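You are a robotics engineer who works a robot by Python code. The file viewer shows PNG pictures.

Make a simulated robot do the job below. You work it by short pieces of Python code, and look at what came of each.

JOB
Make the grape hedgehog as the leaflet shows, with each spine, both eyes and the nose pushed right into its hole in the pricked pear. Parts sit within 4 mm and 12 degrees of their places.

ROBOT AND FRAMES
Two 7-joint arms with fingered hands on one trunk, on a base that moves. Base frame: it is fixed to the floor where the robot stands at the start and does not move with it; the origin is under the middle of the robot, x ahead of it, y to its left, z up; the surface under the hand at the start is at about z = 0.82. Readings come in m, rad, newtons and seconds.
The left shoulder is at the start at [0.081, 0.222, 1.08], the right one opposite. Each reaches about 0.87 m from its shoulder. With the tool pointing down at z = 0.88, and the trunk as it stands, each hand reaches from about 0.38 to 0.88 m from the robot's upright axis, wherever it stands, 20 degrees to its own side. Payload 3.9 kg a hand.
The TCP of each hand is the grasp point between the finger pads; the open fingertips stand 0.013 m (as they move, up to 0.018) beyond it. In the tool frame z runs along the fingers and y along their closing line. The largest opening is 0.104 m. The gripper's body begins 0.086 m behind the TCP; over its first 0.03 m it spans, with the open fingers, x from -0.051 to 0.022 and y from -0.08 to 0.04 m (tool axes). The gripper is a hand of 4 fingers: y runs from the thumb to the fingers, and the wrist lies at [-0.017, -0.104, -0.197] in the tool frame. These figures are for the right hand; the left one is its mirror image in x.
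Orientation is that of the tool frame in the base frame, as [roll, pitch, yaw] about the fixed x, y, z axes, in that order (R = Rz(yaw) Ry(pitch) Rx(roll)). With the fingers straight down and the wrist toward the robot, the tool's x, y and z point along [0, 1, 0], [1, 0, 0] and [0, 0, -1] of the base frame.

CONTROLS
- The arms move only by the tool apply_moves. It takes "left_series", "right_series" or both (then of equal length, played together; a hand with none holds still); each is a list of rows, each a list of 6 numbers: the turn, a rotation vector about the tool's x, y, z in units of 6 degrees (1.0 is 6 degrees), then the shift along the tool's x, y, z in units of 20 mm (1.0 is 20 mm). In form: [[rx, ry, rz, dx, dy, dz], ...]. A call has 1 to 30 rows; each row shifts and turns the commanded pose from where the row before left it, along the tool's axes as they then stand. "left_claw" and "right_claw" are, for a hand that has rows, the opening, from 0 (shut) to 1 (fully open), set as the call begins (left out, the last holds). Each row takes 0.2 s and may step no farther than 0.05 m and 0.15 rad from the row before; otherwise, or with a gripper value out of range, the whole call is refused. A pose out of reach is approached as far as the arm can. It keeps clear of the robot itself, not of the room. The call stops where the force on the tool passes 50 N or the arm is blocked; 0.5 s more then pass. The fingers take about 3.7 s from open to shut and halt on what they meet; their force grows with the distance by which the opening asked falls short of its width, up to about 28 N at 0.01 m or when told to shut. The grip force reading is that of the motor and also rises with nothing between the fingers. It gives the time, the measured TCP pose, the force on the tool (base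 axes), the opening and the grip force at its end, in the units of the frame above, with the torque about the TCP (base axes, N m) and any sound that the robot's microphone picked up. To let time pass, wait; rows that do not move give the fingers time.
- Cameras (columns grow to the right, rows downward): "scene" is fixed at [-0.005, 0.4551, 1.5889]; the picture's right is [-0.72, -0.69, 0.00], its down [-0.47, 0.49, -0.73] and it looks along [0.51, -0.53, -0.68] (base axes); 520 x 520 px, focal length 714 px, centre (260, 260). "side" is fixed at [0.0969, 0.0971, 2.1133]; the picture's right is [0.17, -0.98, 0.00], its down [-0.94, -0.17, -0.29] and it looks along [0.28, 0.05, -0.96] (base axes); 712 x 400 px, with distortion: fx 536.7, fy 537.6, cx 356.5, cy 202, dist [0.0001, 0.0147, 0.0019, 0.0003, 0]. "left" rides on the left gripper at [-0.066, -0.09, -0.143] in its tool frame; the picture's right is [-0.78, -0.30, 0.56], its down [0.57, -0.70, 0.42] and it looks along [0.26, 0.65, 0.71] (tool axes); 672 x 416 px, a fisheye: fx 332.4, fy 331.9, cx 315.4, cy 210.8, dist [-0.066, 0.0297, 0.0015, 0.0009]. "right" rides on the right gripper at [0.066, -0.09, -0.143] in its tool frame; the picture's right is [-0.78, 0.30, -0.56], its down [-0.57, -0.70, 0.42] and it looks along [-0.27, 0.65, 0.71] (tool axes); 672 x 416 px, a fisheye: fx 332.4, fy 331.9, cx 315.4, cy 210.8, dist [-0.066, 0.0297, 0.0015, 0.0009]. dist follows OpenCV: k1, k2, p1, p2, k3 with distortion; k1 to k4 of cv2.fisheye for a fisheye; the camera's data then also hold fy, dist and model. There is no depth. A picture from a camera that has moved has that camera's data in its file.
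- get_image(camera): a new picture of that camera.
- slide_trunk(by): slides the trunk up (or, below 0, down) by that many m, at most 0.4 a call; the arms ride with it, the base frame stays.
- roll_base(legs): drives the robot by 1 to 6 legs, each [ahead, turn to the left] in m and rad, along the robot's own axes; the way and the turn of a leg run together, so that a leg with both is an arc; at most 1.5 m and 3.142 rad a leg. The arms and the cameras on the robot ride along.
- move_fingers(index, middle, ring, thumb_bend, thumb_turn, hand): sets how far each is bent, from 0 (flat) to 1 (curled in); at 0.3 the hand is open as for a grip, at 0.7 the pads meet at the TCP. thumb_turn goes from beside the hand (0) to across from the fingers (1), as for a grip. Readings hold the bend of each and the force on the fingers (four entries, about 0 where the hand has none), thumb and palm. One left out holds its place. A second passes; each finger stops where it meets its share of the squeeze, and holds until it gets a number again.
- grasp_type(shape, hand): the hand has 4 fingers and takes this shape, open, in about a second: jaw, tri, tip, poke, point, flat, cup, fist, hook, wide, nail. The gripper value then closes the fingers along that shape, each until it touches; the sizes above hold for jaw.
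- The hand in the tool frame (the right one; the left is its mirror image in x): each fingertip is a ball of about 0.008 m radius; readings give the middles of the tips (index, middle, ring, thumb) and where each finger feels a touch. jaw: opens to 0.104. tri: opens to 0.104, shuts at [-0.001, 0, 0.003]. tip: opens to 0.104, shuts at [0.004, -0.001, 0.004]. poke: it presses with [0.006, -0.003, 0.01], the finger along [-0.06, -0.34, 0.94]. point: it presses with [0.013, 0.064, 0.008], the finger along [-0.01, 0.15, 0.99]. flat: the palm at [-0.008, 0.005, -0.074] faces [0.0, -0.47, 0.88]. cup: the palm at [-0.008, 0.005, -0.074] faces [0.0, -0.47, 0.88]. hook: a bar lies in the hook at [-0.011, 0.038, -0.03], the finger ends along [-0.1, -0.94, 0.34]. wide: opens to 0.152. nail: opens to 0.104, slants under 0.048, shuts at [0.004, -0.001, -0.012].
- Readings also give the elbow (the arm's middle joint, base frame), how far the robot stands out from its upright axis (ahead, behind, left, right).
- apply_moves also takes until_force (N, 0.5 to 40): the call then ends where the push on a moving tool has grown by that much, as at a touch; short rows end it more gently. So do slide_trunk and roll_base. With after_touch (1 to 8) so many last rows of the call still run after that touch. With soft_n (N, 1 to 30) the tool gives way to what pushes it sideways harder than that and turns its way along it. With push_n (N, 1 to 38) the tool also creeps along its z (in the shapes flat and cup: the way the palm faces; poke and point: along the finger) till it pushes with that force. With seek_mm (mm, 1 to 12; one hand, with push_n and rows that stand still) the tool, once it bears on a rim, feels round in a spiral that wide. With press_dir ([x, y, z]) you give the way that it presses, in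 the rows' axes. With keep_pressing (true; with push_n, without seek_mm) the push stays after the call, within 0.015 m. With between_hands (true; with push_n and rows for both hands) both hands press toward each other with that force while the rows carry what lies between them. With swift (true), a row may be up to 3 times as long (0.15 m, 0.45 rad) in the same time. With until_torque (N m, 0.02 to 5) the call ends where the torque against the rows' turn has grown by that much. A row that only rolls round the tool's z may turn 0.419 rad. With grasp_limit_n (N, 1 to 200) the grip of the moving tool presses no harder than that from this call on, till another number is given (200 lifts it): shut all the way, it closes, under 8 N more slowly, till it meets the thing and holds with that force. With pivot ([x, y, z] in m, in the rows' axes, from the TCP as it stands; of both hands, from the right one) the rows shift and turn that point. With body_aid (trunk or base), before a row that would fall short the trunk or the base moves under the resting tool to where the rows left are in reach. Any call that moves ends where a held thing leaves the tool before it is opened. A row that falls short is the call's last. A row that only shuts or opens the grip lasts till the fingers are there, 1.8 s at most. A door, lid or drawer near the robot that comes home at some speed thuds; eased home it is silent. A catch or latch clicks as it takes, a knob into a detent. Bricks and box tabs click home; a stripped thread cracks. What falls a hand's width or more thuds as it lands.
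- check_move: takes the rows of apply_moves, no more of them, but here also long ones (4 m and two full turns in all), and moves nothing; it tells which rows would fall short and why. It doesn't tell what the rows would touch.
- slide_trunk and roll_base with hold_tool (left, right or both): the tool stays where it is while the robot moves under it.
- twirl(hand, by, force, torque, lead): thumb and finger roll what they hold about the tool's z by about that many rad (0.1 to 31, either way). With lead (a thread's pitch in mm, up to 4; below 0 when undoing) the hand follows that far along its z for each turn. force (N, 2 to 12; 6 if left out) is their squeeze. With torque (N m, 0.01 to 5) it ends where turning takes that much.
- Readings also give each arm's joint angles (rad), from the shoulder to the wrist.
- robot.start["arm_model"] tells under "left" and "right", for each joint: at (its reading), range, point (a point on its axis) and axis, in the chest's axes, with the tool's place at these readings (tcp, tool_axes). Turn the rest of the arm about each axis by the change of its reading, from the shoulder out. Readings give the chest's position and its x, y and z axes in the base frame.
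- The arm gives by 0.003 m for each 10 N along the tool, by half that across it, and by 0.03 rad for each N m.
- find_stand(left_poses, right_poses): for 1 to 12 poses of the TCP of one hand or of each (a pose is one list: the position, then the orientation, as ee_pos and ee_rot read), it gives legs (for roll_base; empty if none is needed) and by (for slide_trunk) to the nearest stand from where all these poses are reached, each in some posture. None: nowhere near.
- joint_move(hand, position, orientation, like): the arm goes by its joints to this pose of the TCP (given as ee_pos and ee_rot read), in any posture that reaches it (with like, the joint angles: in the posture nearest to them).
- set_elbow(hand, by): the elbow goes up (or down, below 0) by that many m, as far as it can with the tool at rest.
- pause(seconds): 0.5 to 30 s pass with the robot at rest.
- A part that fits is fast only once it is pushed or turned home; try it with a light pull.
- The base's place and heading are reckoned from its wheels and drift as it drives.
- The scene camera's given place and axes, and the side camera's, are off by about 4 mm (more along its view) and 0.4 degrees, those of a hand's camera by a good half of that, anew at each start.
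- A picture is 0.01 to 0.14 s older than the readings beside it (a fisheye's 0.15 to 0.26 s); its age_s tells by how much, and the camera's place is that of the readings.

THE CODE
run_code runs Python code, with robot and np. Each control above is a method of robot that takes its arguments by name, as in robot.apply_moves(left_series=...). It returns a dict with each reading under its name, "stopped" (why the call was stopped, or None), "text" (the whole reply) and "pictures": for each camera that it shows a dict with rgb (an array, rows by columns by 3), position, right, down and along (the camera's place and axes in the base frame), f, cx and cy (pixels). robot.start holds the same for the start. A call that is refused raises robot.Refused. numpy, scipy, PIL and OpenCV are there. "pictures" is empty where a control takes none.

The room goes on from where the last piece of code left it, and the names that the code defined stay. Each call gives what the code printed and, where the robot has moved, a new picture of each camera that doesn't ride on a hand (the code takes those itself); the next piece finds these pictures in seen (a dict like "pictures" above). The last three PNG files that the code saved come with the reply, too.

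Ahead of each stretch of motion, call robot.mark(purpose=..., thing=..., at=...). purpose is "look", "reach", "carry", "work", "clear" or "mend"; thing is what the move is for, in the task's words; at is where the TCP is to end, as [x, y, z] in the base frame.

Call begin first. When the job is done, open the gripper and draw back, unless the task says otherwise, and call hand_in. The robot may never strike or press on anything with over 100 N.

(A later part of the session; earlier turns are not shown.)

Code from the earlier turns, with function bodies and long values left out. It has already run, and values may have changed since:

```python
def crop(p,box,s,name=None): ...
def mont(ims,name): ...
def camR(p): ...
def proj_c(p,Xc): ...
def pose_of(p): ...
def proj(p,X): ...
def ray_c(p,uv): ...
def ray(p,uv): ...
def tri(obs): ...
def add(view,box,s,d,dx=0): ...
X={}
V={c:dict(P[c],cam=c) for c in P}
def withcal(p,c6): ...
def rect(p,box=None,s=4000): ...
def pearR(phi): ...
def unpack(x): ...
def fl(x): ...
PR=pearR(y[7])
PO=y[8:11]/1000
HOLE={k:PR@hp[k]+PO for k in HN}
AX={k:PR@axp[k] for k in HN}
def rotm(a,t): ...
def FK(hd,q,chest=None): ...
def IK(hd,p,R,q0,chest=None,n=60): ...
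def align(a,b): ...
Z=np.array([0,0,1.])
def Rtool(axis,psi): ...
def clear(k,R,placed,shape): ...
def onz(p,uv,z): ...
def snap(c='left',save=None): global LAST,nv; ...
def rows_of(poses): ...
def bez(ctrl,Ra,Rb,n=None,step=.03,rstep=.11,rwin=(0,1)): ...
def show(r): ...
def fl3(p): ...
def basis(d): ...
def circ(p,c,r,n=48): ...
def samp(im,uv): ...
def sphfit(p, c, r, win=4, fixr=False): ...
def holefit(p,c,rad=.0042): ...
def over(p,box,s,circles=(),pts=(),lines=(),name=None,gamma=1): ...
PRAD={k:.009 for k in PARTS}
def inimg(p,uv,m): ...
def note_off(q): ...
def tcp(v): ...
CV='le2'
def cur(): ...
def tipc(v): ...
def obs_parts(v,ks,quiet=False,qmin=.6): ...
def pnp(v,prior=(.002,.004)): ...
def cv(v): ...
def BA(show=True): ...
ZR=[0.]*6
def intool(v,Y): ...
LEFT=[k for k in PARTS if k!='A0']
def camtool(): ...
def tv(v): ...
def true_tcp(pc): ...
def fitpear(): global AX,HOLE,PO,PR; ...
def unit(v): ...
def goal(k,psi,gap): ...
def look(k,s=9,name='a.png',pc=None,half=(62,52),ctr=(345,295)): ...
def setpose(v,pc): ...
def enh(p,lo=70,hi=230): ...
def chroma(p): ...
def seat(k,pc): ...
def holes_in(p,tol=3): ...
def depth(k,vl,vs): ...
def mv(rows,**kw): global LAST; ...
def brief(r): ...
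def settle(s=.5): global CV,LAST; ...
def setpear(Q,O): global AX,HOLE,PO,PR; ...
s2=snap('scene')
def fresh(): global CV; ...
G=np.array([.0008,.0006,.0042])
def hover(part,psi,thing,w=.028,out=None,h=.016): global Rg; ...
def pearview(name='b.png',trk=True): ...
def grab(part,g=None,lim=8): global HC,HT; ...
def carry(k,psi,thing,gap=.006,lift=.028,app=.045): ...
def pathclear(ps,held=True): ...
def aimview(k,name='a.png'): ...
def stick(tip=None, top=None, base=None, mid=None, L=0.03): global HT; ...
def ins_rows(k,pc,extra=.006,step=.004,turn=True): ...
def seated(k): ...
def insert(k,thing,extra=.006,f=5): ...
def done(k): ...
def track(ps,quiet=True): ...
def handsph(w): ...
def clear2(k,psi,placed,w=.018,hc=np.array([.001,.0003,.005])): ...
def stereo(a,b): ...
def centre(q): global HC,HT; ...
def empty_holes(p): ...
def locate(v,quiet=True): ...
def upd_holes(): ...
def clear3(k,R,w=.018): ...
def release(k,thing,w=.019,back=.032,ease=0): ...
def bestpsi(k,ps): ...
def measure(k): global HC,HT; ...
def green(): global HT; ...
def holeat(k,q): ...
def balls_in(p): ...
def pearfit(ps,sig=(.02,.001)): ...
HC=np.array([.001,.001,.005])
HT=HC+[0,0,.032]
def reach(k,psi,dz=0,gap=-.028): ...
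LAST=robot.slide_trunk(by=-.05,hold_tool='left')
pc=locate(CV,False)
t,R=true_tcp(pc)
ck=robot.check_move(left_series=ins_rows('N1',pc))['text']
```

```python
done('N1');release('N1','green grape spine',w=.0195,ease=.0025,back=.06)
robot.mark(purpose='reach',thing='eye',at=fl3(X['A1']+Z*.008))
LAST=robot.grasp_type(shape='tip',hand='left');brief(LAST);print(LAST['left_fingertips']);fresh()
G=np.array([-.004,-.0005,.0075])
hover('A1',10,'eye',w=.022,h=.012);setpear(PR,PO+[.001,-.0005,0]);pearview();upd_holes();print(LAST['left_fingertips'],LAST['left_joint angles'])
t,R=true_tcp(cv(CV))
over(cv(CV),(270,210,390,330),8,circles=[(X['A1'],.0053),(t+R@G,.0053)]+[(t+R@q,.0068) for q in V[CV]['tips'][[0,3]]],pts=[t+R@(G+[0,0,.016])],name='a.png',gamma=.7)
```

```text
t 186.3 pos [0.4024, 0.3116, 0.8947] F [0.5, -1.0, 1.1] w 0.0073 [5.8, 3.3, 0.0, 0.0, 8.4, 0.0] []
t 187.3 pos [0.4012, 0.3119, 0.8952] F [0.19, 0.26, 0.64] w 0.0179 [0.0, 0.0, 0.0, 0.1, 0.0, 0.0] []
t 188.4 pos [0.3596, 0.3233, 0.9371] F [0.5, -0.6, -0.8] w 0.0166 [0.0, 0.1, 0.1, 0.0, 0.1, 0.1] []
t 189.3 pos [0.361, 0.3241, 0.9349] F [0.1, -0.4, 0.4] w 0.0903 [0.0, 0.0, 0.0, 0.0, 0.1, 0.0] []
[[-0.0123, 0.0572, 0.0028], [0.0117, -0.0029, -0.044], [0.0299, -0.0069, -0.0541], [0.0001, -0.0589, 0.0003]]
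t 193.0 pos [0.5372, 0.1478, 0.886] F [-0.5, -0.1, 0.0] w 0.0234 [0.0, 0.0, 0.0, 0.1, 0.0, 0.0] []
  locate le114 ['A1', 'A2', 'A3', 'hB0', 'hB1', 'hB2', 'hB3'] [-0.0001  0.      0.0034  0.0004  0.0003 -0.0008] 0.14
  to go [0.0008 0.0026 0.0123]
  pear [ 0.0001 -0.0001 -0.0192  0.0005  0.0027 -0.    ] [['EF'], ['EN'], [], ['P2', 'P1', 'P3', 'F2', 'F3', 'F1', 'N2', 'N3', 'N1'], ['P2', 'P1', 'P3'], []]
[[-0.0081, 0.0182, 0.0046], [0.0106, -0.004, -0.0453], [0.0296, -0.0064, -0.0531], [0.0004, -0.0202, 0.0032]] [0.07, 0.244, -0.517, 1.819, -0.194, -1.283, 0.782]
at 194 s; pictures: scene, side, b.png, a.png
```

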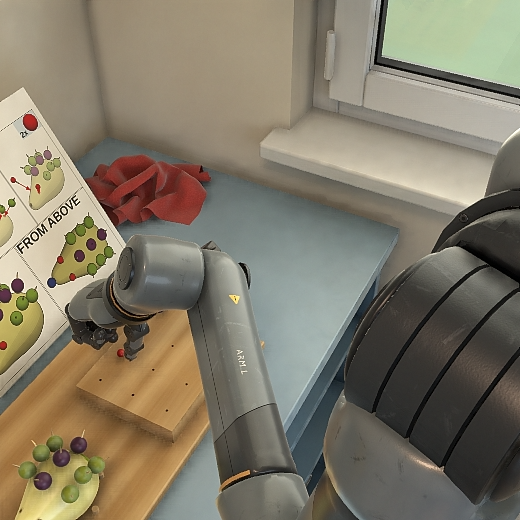

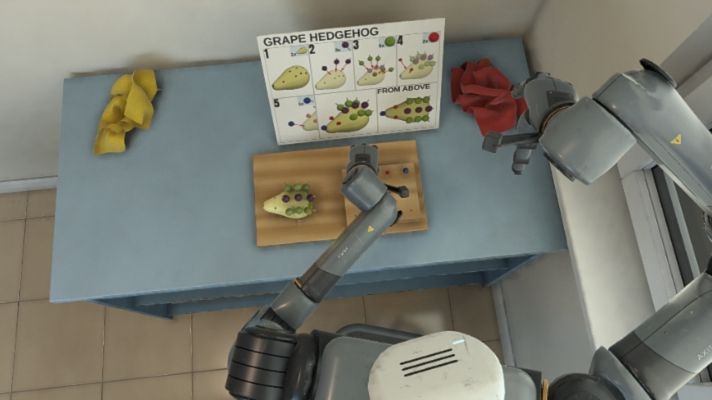

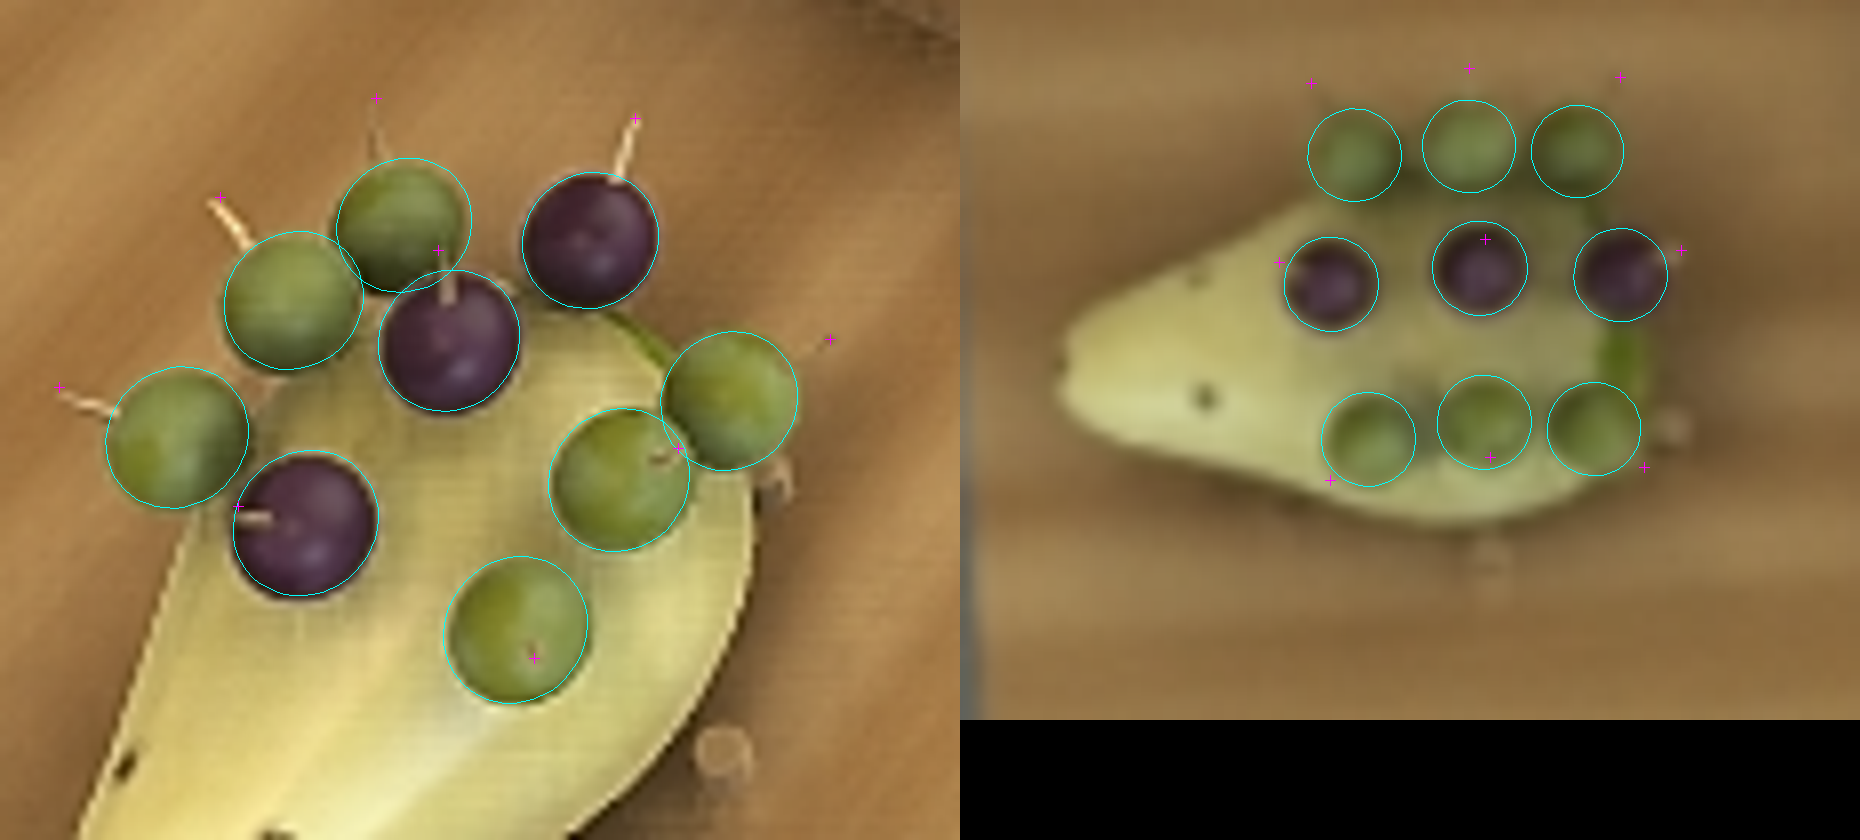

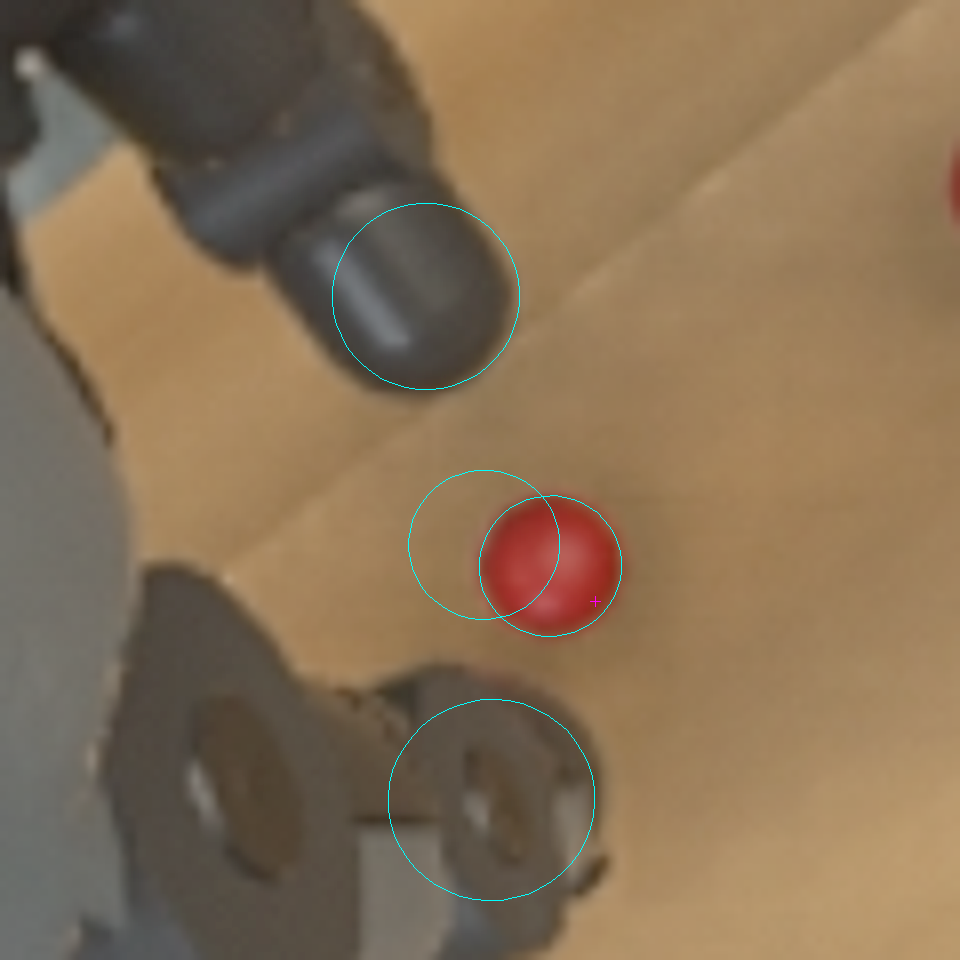

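```python
def pinch(part,g,lim=5):
    global HC,HT
    t,R=true_tcp(cv(CV));e=R.T@(X[part]-t)-g
    mv([[0,0,0]+list(e*np.array(s)/.02) for s in([.7,.7,.4],[.3,.3,.4],[0,0,.2])])
    mv([ZR,ZR],left_claw=0,grasp_limit_n=lim);LEFT.remove(part);settle();pc=locate(CV);t,R=true_tcp(pc)
    c=R.T@(X[part]-t);print('  in tool',c,LAST['left_finger forces'],LAST['left_touch'],LAST['left_fingertips'])
    HC=c.copy();HT=HC+[0,0,.016]
    over(pc,(290,240,370,320),11,circles=[(X[part],PRAD[part])],name='c.png',gamma=.7)
pinch('A1',np.array([-.0036,-.0007,.0070]))
```

```text
t 194.5 pos [0.5396, 0.1491, 0.8736] F [0.5, 1.0, -1.0] w 0.0234 [0.1, 0.0, 0.0, 0.0, 0.1, 0.0] []
t 196.2 pos [0.5395, 0.1491, 0.8739] F [0.15, -0.13, 0.48] w 0.0052 [4.6, 0.0, 0.0, 0.1, 4.5, 0.1] []
  in tool [-0.0036 -0.0004  0.0071] [5.0, 0.0, 0.0, 0.0, 4.3, 0.0] [[-0.0061, 0.0038, 0.0063], None, None, [-0.0024, -0.0051, 0.0064]] [[-0.0079, 0.0093, 0.0037], [0.011, -0.0039, -0.0544], [0.0295, -0.0051, -0.062], [0.0006, -0.0102, 0.0026]]
at 197 s; pictures: scene, side, c.png
```

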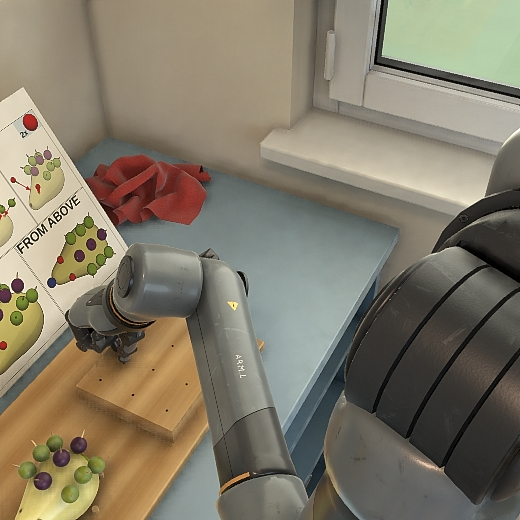

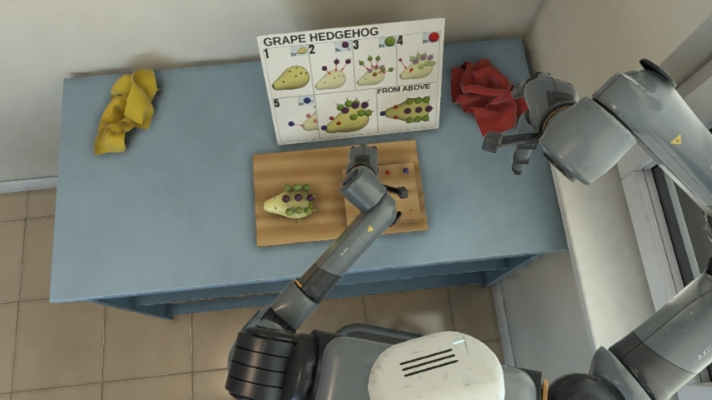

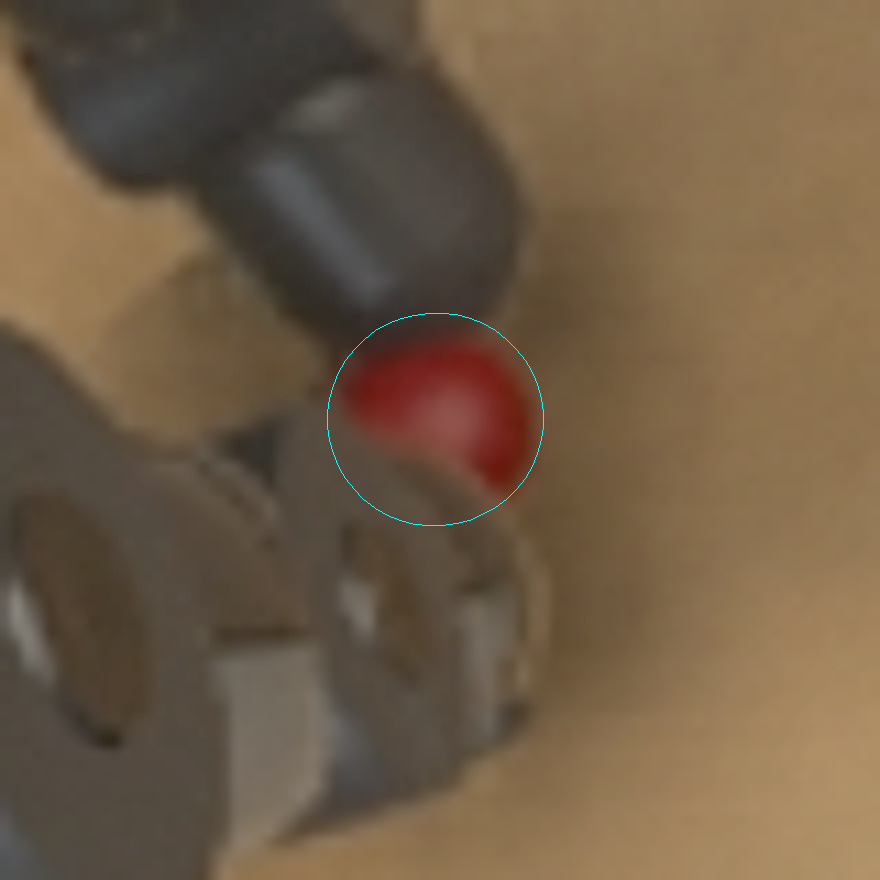

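```python
def liftlook(k,thing):
    global pc,s2
    robot.mark(purpose='carry',thing=thing,at=fl3(HOLE[k]+AX[k]*.013))
    mv([[0,0,0,0,0,-d/20] for d in (3,5,7,7)]);settle();pc=locate(CV);s2=snap('scene');print(LAST['left_finger forces'],LAST['left_touch'],LAST['left_fingertips']);aimview(k)
liftlook('EF','eye')
```

```text
t 197.8 pos [0.5391, 0.1479, 0.8946] F [-0.2, 0.2, 0.2] w 0.0002 [0.0, 0.0, 0.1, 0.0, 0.1, 0.0] ['stopped in row 4 (left hand): the held thing left the tool; the commanded pose is now the measured one']
Traceback (most recent call last):
  File "code63", line 6, in <module>
    liftlook('EF','eye')
    ~~~~~~~~^^^^^^^^^^^^
  File "code63", line 5, in liftlook
    mv([[0,0,0,0,0,-d/20] for d in (3,5,7,7)]);settle();pc=locate(CV);s2=snap('scene');print(LAST['left_finger forces'],LAST['left_touch'],LAST['left_fingertips']);aimview(k)
                                                                                                                        ~~~~^^^^^^^^^^^^^^
KeyError: 'left_touch'
at 198 s; pictures: scene, side
```

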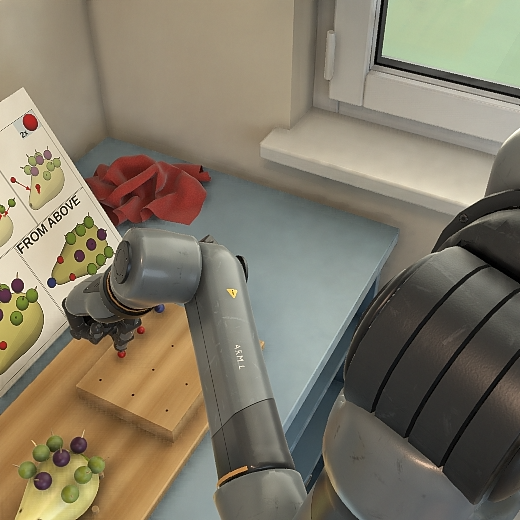

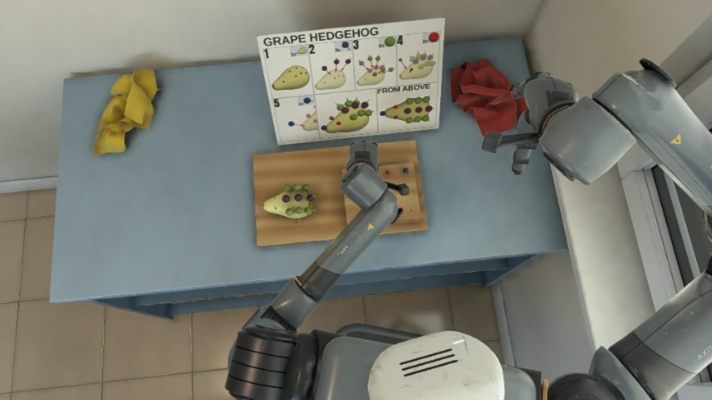

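```python
print(LAST['left_fingertips'],LAST['left_bend'])
a=sphfit(pc,X['A1'],.0053,win=4);b=sphfit(cv(s2),X['A1'],.0053,win=2.5);Y,e=tri([(pc,a[0]),(cv(s2),b[0])]);print(a,b,Y,e,X['A1'])
mont([over(pc,(280,220,380,320),9,circles=[(X['A1'],.0053)],gamma=.7),over(cv(s2),(90,310,150,370),15,circles=[(X['A1'],.0053)],gamma=.7)],'a.png')
for v in V:
    if v.startswith('sc') and v[2:].isdigit() and int(v[2:]) in(60,101): print(v)
mont([over(cv('sc60'),(55,375,125,445),13,gamma=.6),over(cv('sc101'),(90,410,160,480),13,gamma=.6)],'b.png')
```

```text
[[-0.0075, 0.0028, 0.0044], [0.0113, -0.0029, -0.0484], [0.0302, -0.0067, -0.0568], [0.0004, -0.0082, 0.0027]] [0.7, 0.94, 0.96, 0.7, 1.0]
(array([347.2483, 289.7244]), np.float64(0.005228633169203336), np.float64(0.8888888888888888)) (array([121.7915, 354.1525]), np.float64(0.005012156601325261), np.float64(0.75)) [0.5393 0.1453 0.8657] [array([0.2, 0.2]), array([-0.1, -0.1])] [0.541  0.1449 0.8662]
sc60
sc101
at 198 s; pictures: a.png, b.png
```

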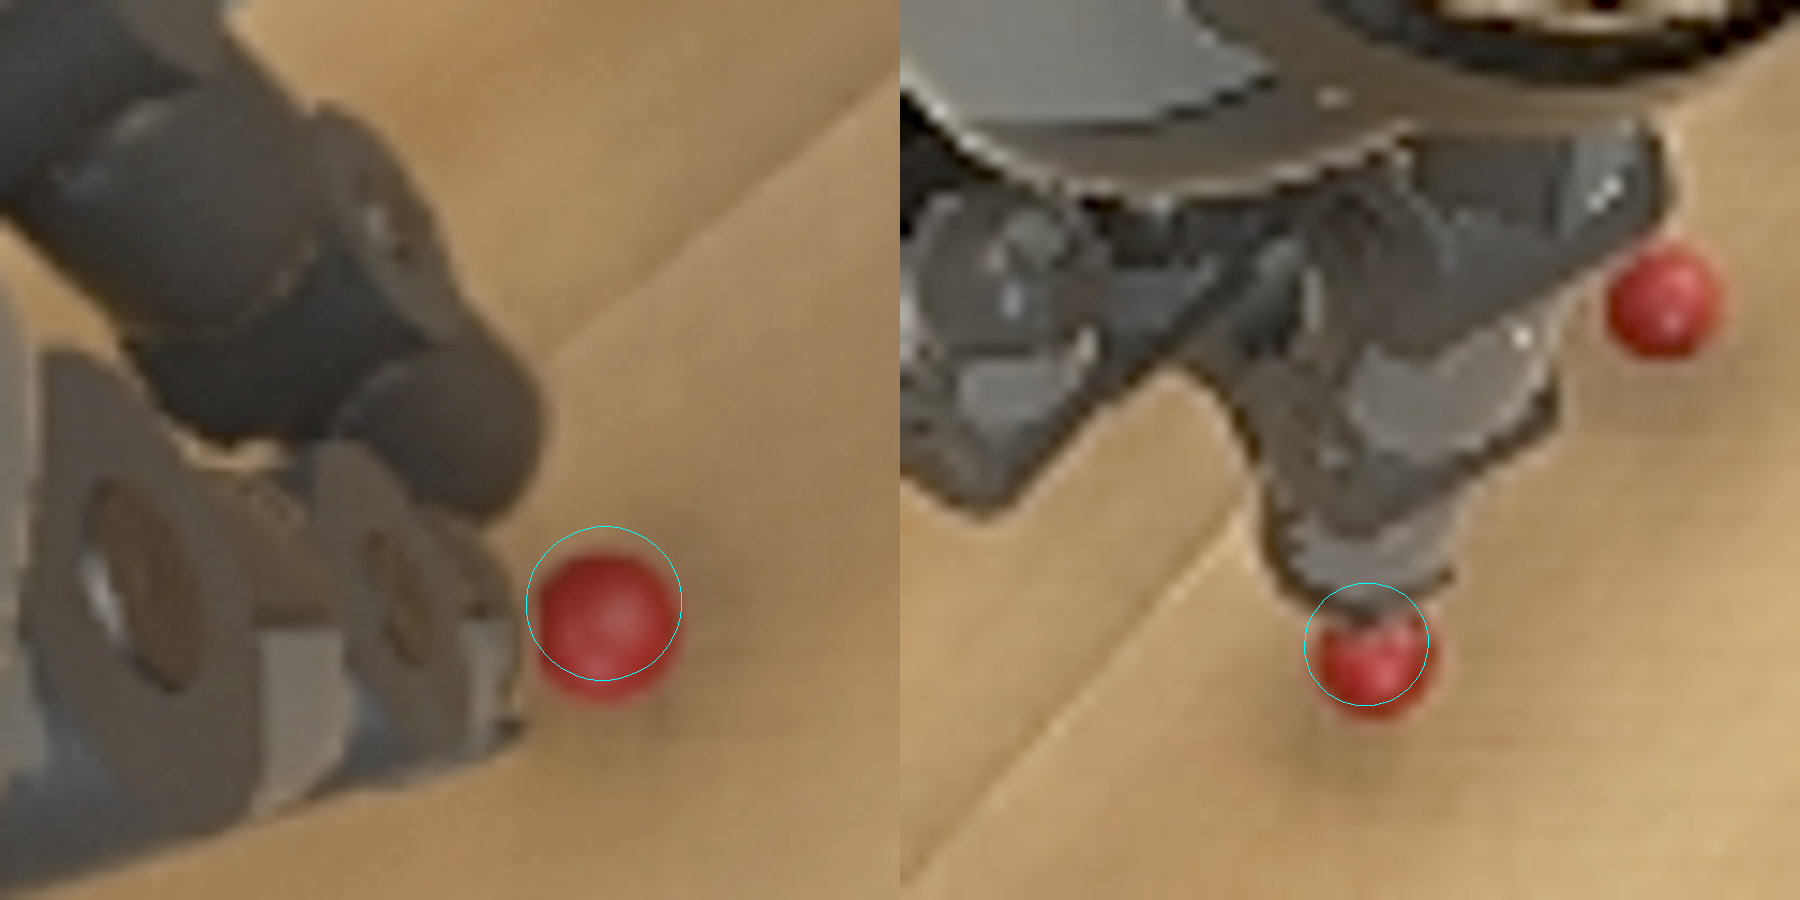

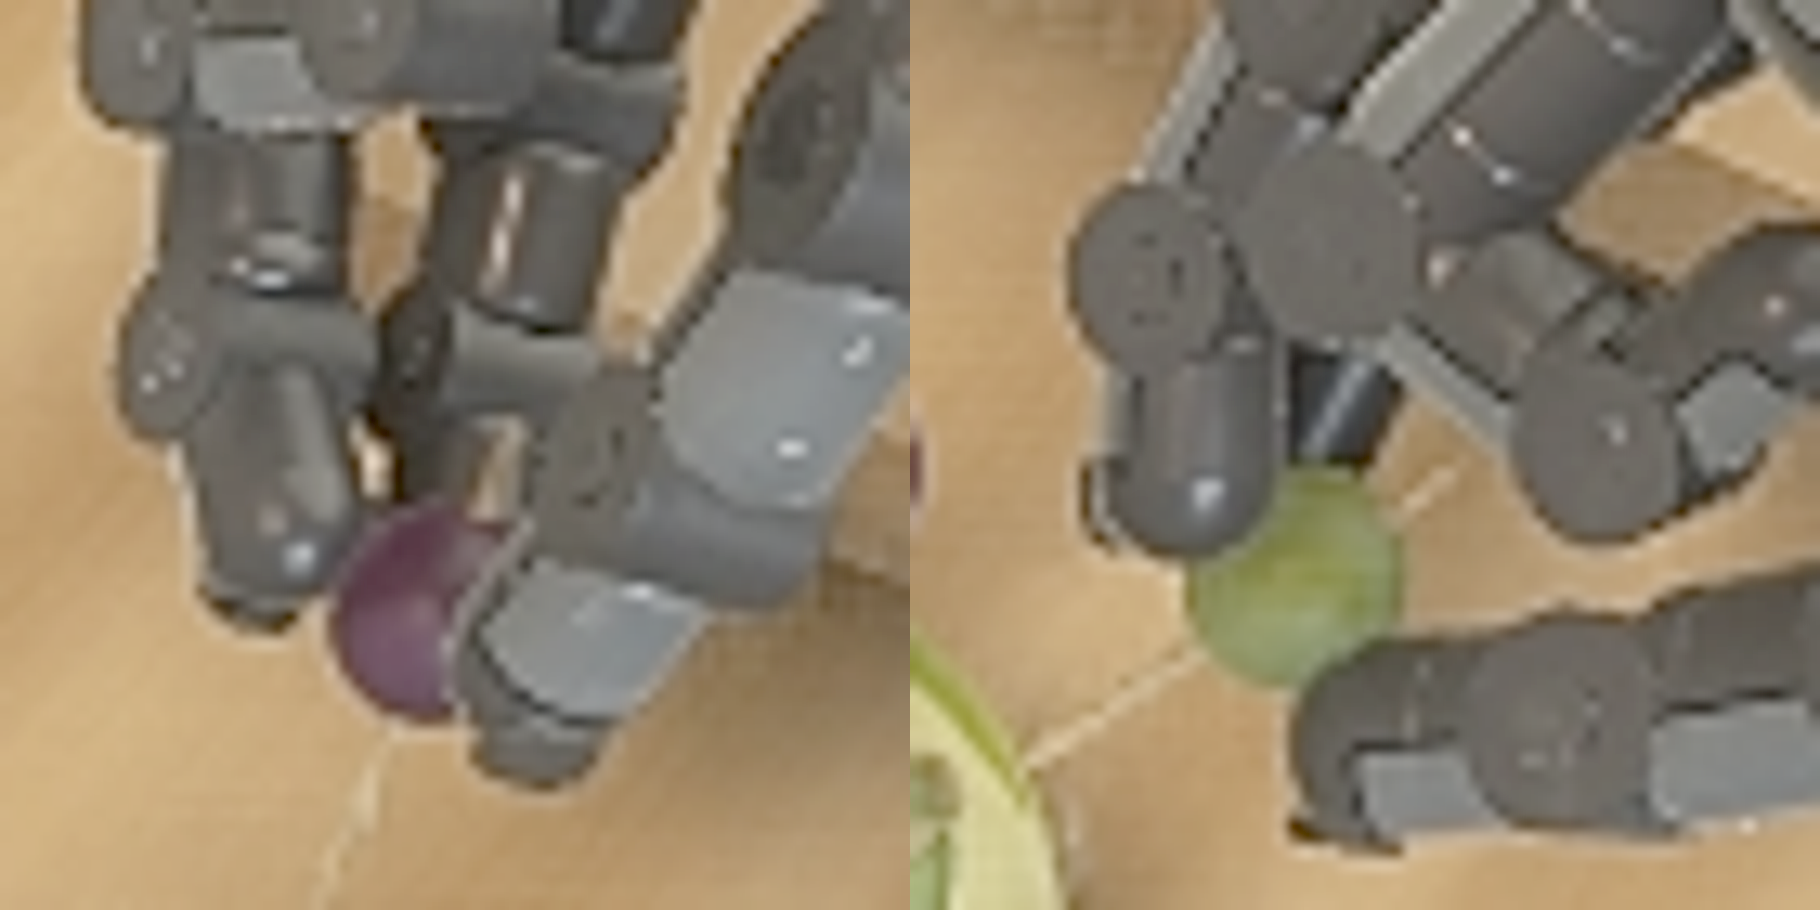

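```python
X['hA1']=np.r_[X['A1'][:2],.8608];X['A1']=Y;LEFT.append('A1')
robot.mark(purpose='mend',thing='eye',at=fl3(X['A1']-Z*.006))
LAST=robot.grasp_type(shape='nail',hand='left');brief(LAST);print(LAST['left_fingertips'])
mv([[0,0,0,0,0,.0008/.02]]*14,left_claw=.022/.104);brief(settle());print(LAST['left_fingertips'],LAST['left_bend'])
pc=locate(CV,False);s2=snap('scene');t,R=true_tcp(pc);print(R.T@(X['A1']-t))
cs=[(t+R@q,.0068) for q in V[CV]['tips'][[0,3]]]
mont([over(pc,(240,190,380,320),7,circles=cs+[(X['A1'],.0053)],gamma=.6),over(cv(s2),(70,290,160,370),11,circles=cs+[(X['A1'],.0053)],gamma=.6)],'a.png')
```

```text
t 199.2 pos [0.5392, 0.1477, 0.8944] F [-0.5, -0.3, 0.5] w 0.0935 [0.1, 0.0, 0.0, 0.0, 0.0, 0.1] []
[[-0.0125, 0.0533, 0.0046], [0.0114, -0.0046, -0.0465], [0.0304, -0.0069, -0.0544], [0.0005, -0.0564, 0.0021]]
t 203.6 pos [0.5405, 0.1485, 0.8829] F [0.5, 0.0, 0.2] w 0.0219 [0.1, 0.0, 0.0, 0.0, 0.1, 0.1] []
t 204.1 pos [0.5404, 0.1485, 0.883] F [-0.17, -0.06, 0.33] w 0.0219 [0.1, 0.1, 0.0, 0.0, 0.0, 0.0] []
[[-0.0084, 0.018, -0.0108], [0.0114, -0.0046, -0.0465], [0.0304, -0.0069, -0.0544], [-0.0013, -0.0204, -0.013]] [0.72, 0.93, 0.95, 0.5, 1.0]
  locate le120 ['A2', 'A3', 'A1', 'hB0', 'hB1', 'hB2', 'hB3'] [-0.0004  0.0005  0.0017  0.0002 -0.0001 -0.001 ] 0.13
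[-0.0026 -0.0023  0.0173]
at 204 s; pictures: scene, side, a.png
```

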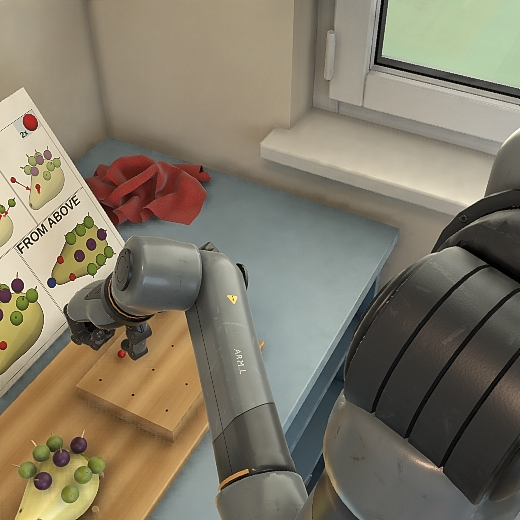

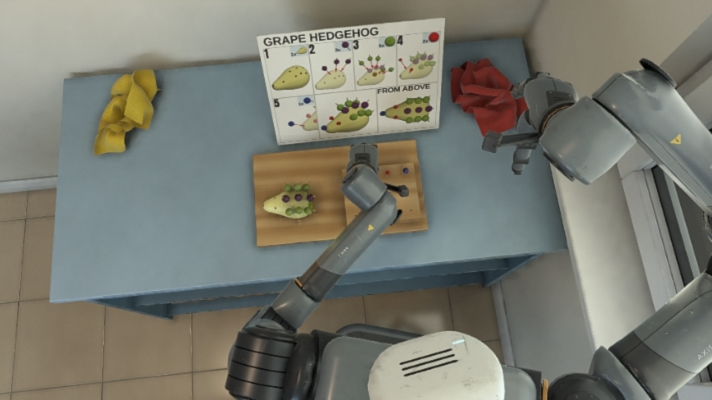

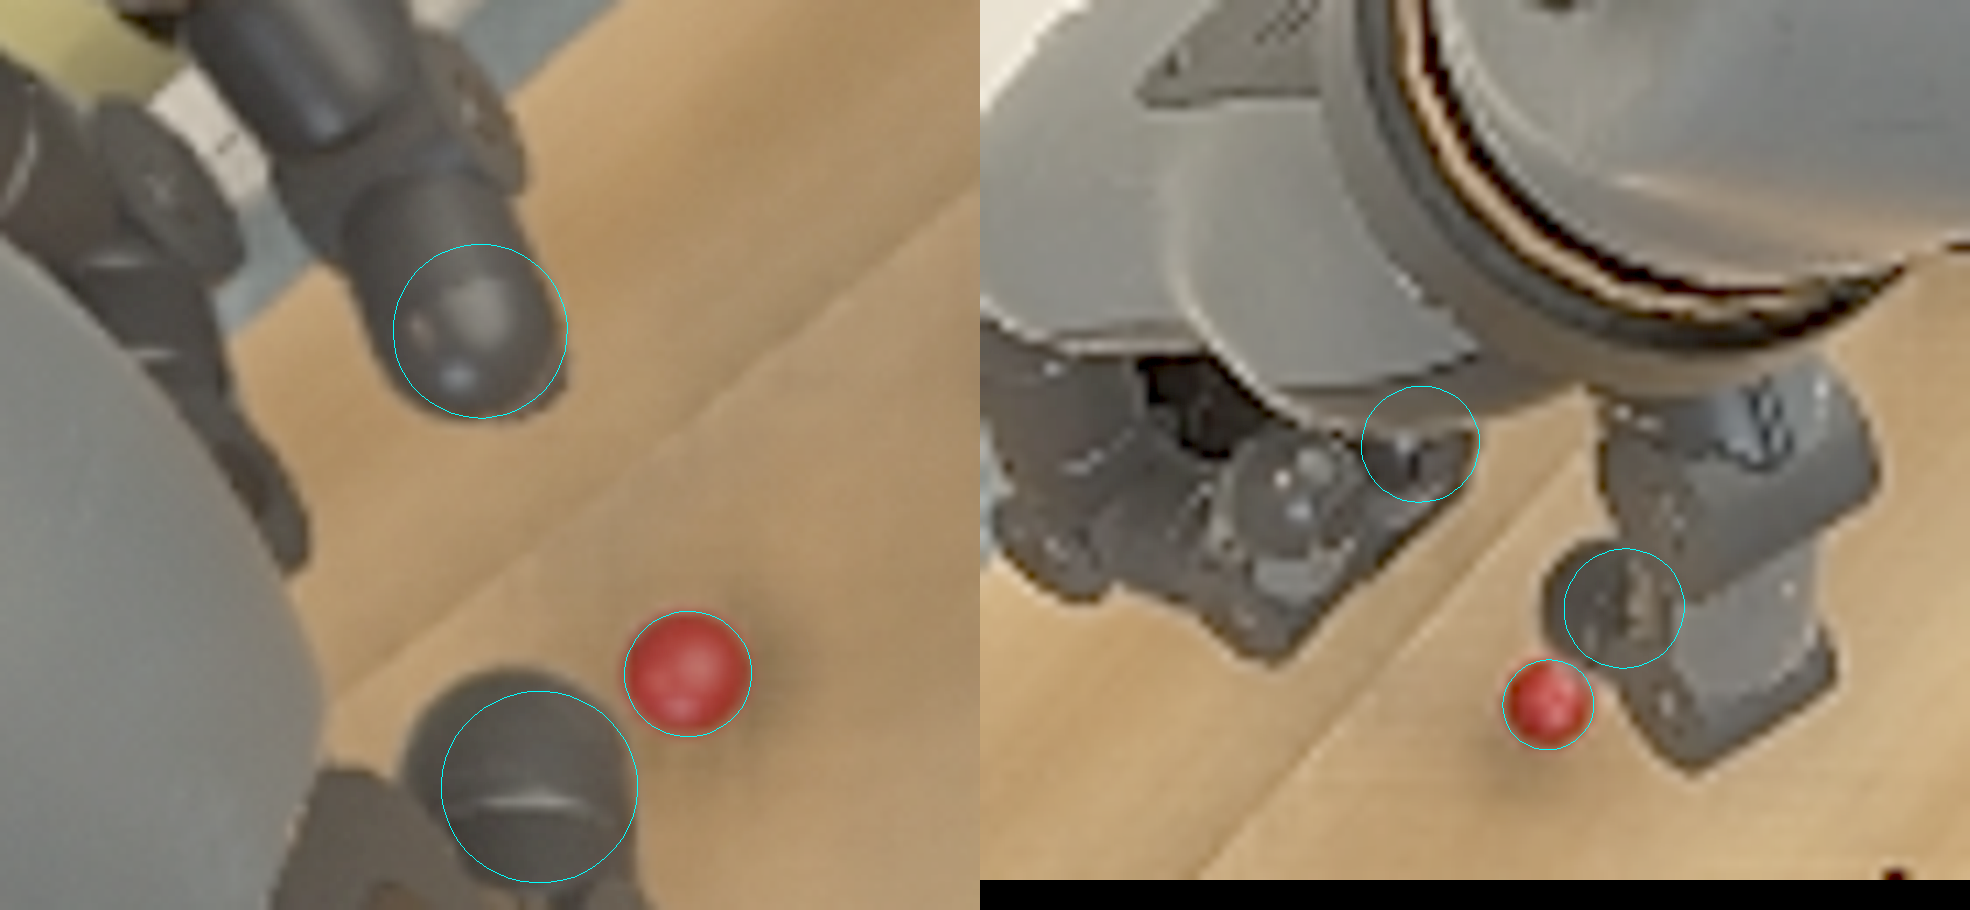

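```python
def nailgrab(part,xy,g=(-.0038,-.001)):
    global HC,HT,pc,s2
    t,R=true_tcp(cv(CV));e=R.T@(np.r_[xy,.861]-t)-[g[0],g[1],.001]
    mv([[0,0,0]+list(e*np.array(s)/.02) for s in([.5,.5,.3],[.5,.5,.35],[0,0,.25],[0,0,.1])])
    mv([ZR]*3,push_n=3);print(LAST.get('left_touch'),LAST['left_fingertips'])
    mv([ZR]*6,left_claw=0,grasp_limit_n=5,push_n=3);LEFT.remove(part);settle();pc=locate(CV);t,R=true_tcp(pc);s2=snap('scene')
    c=R.T@(np.r_[xy,X[part][2]]-t);print('  in tool',c,LAST['left_finger forces'],LAST.get('left_touch'),LAST['left_fingertips'])
    HC=c.copy();HT=HC+[0,0,.016];cs=[(t+R@c,PRAD[part])]
    u=proj(cv(s2),X[part])[0].astype(int)
    mont([over(pc,(275,230,355,310),11,circles=cs,gamma=.7),over(cv(s2),(u[0]-30,u[1]-30,u[0]+30,u[1]+30),14,circles=cs,gamma=.7)],'c.png')
nailgrab('A1',X['hA1'][:2])
```

```text
t 205.2 pos [0.5403, 0.148, 0.8616] F [0.2, 0.4, 0.1] w 0.0219 [0.1, 0.1, 0.1, 0.1, 0.1, 0.0] []
t 206.1 pos [0.54, 0.1481, 0.857] F [0.08, -0.16, -0.27] w 0.0219 [0.0, 0.0, 0.1, 0.0, 0.0, 0.0] []
None [[-0.0084, 0.018, -0.0108], [0.0114, -0.0046, -0.0465], [0.0304, -0.0069, -0.0544], [-0.0013, -0.0204, -0.013]]
t 209.6 pos [0.5403, 0.1481, 0.8559] F [2.88, -0.04, 2.78] w 0.005 [6.0, 0.0, 0.1, 0.0, 3.4, 0.1] []
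  in tool [-0.0036 -0.0011 -0.0093] [5.8, 0.0, 0.1, 0.0, 3.5, 0.0] [[-0.0052, 0.0015, -0.0093], None, None, [-0.0018, -0.0071, -0.0109]] [[-0.0079, 0.0072, -0.0121], [0.0111, -0.0014, -0.056], [0.0294, -0.0054, -0.0635], [0.0001, -0.0143, -0.0143]]
at 210 s; pictures: scene, side, c.png
```

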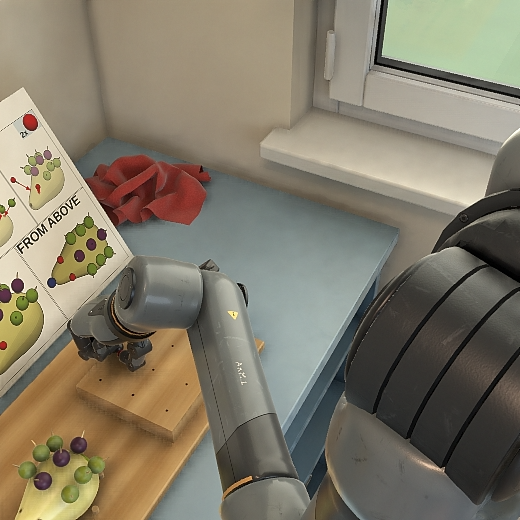

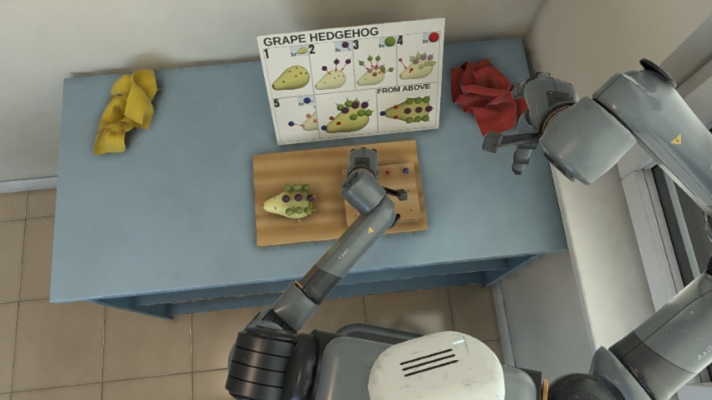

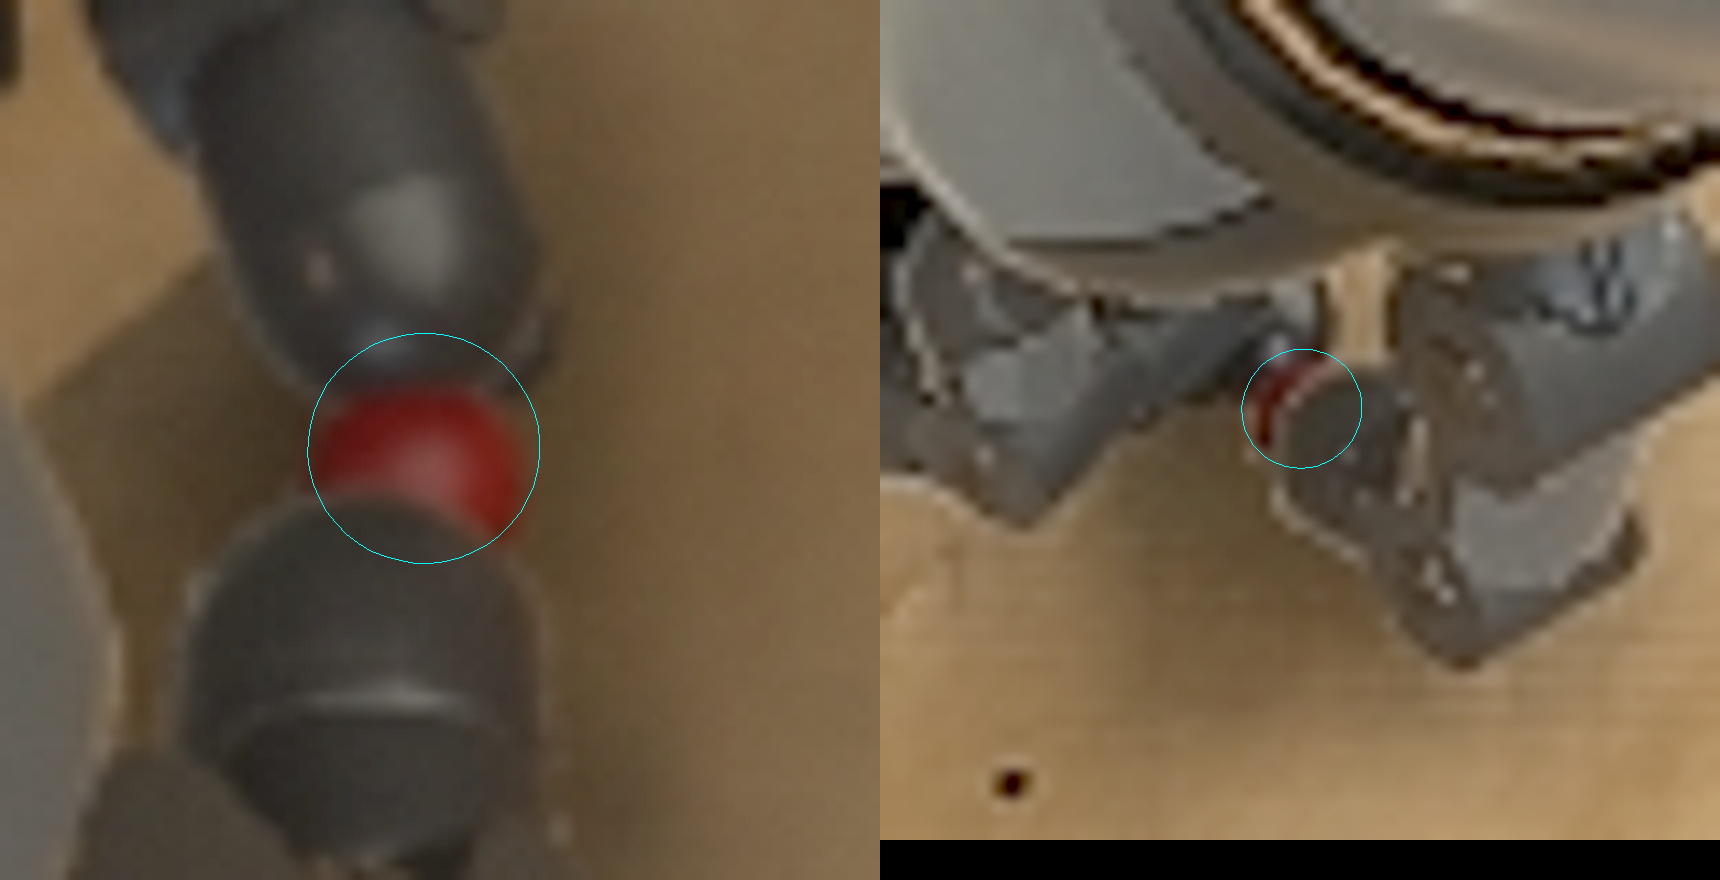

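```python
def eyeview(name='c.png',r=.0053,k=None):
    global pc,s2
    pc=locate(CV);s2=snap('scene');t,R=true_tcp(pc);cs=[(t+R@HC,r)];pt=[t+R@HT]+([HOLE[k]] if k else [])
    u=proj(cv(s2),t+R@HC)[0].astype(int)
    mont([over(pc,(280,235,360,315),11,circles=cs,pts=pt,gamma=.7),over(cv(s2),(u[0]-30,u[1]-30,u[0]+30,u[1]+30),14,circles=cs,pts=pt,gamma=.7)],name)
    print('  tcp',t,LAST['left_finger forces'],LAST.get('left_touch'),np.array(LAST['left_fingertips'])[[0,3]].tolist());return t,R
robot.mark(purpose='carry',thing='eye',at=fl3(HOLE['EF']))
mv([[0,0,0,0,.0018/.02,-.0005/.02],[0,0,0,0,.0004/.02,-.002/.02],[0,0,0,0,0,-.003/.02]]);brief(settle());t,R=eyeview();print(R.T@(X['hA1']-t))
```

```text
t 211.1 pos [0.5411, 0.1483, 0.8609] F [0.6, 0.6, 0.9] w 0.0043 [2.3, 0.0, 0.1, 0.0, 2.4, 0.0] []
t 211.6 pos [0.5413, 0.1482, 0.8609] F [0.01, -0.26, -0.19] w 0.0037 [2.3, 0.1, 0.1, 0.0, 2.2, 0.1] []
  tcp [0.5423 0.1489 0.86  ] [2.3, 0.1, 0.1, 0.0, 2.2, 0.1] [[-0.0053, 0.0013, -0.0069], None, None, [-0.0026, -0.0077, -0.0087]] [[-0.0079, 0.0072, -0.0121], [-0.0007, -0.0151, -0.0133]]
[-0.0037 -0.002  -0.0008]
at 212 s; pictures: scene, side, c.png
```

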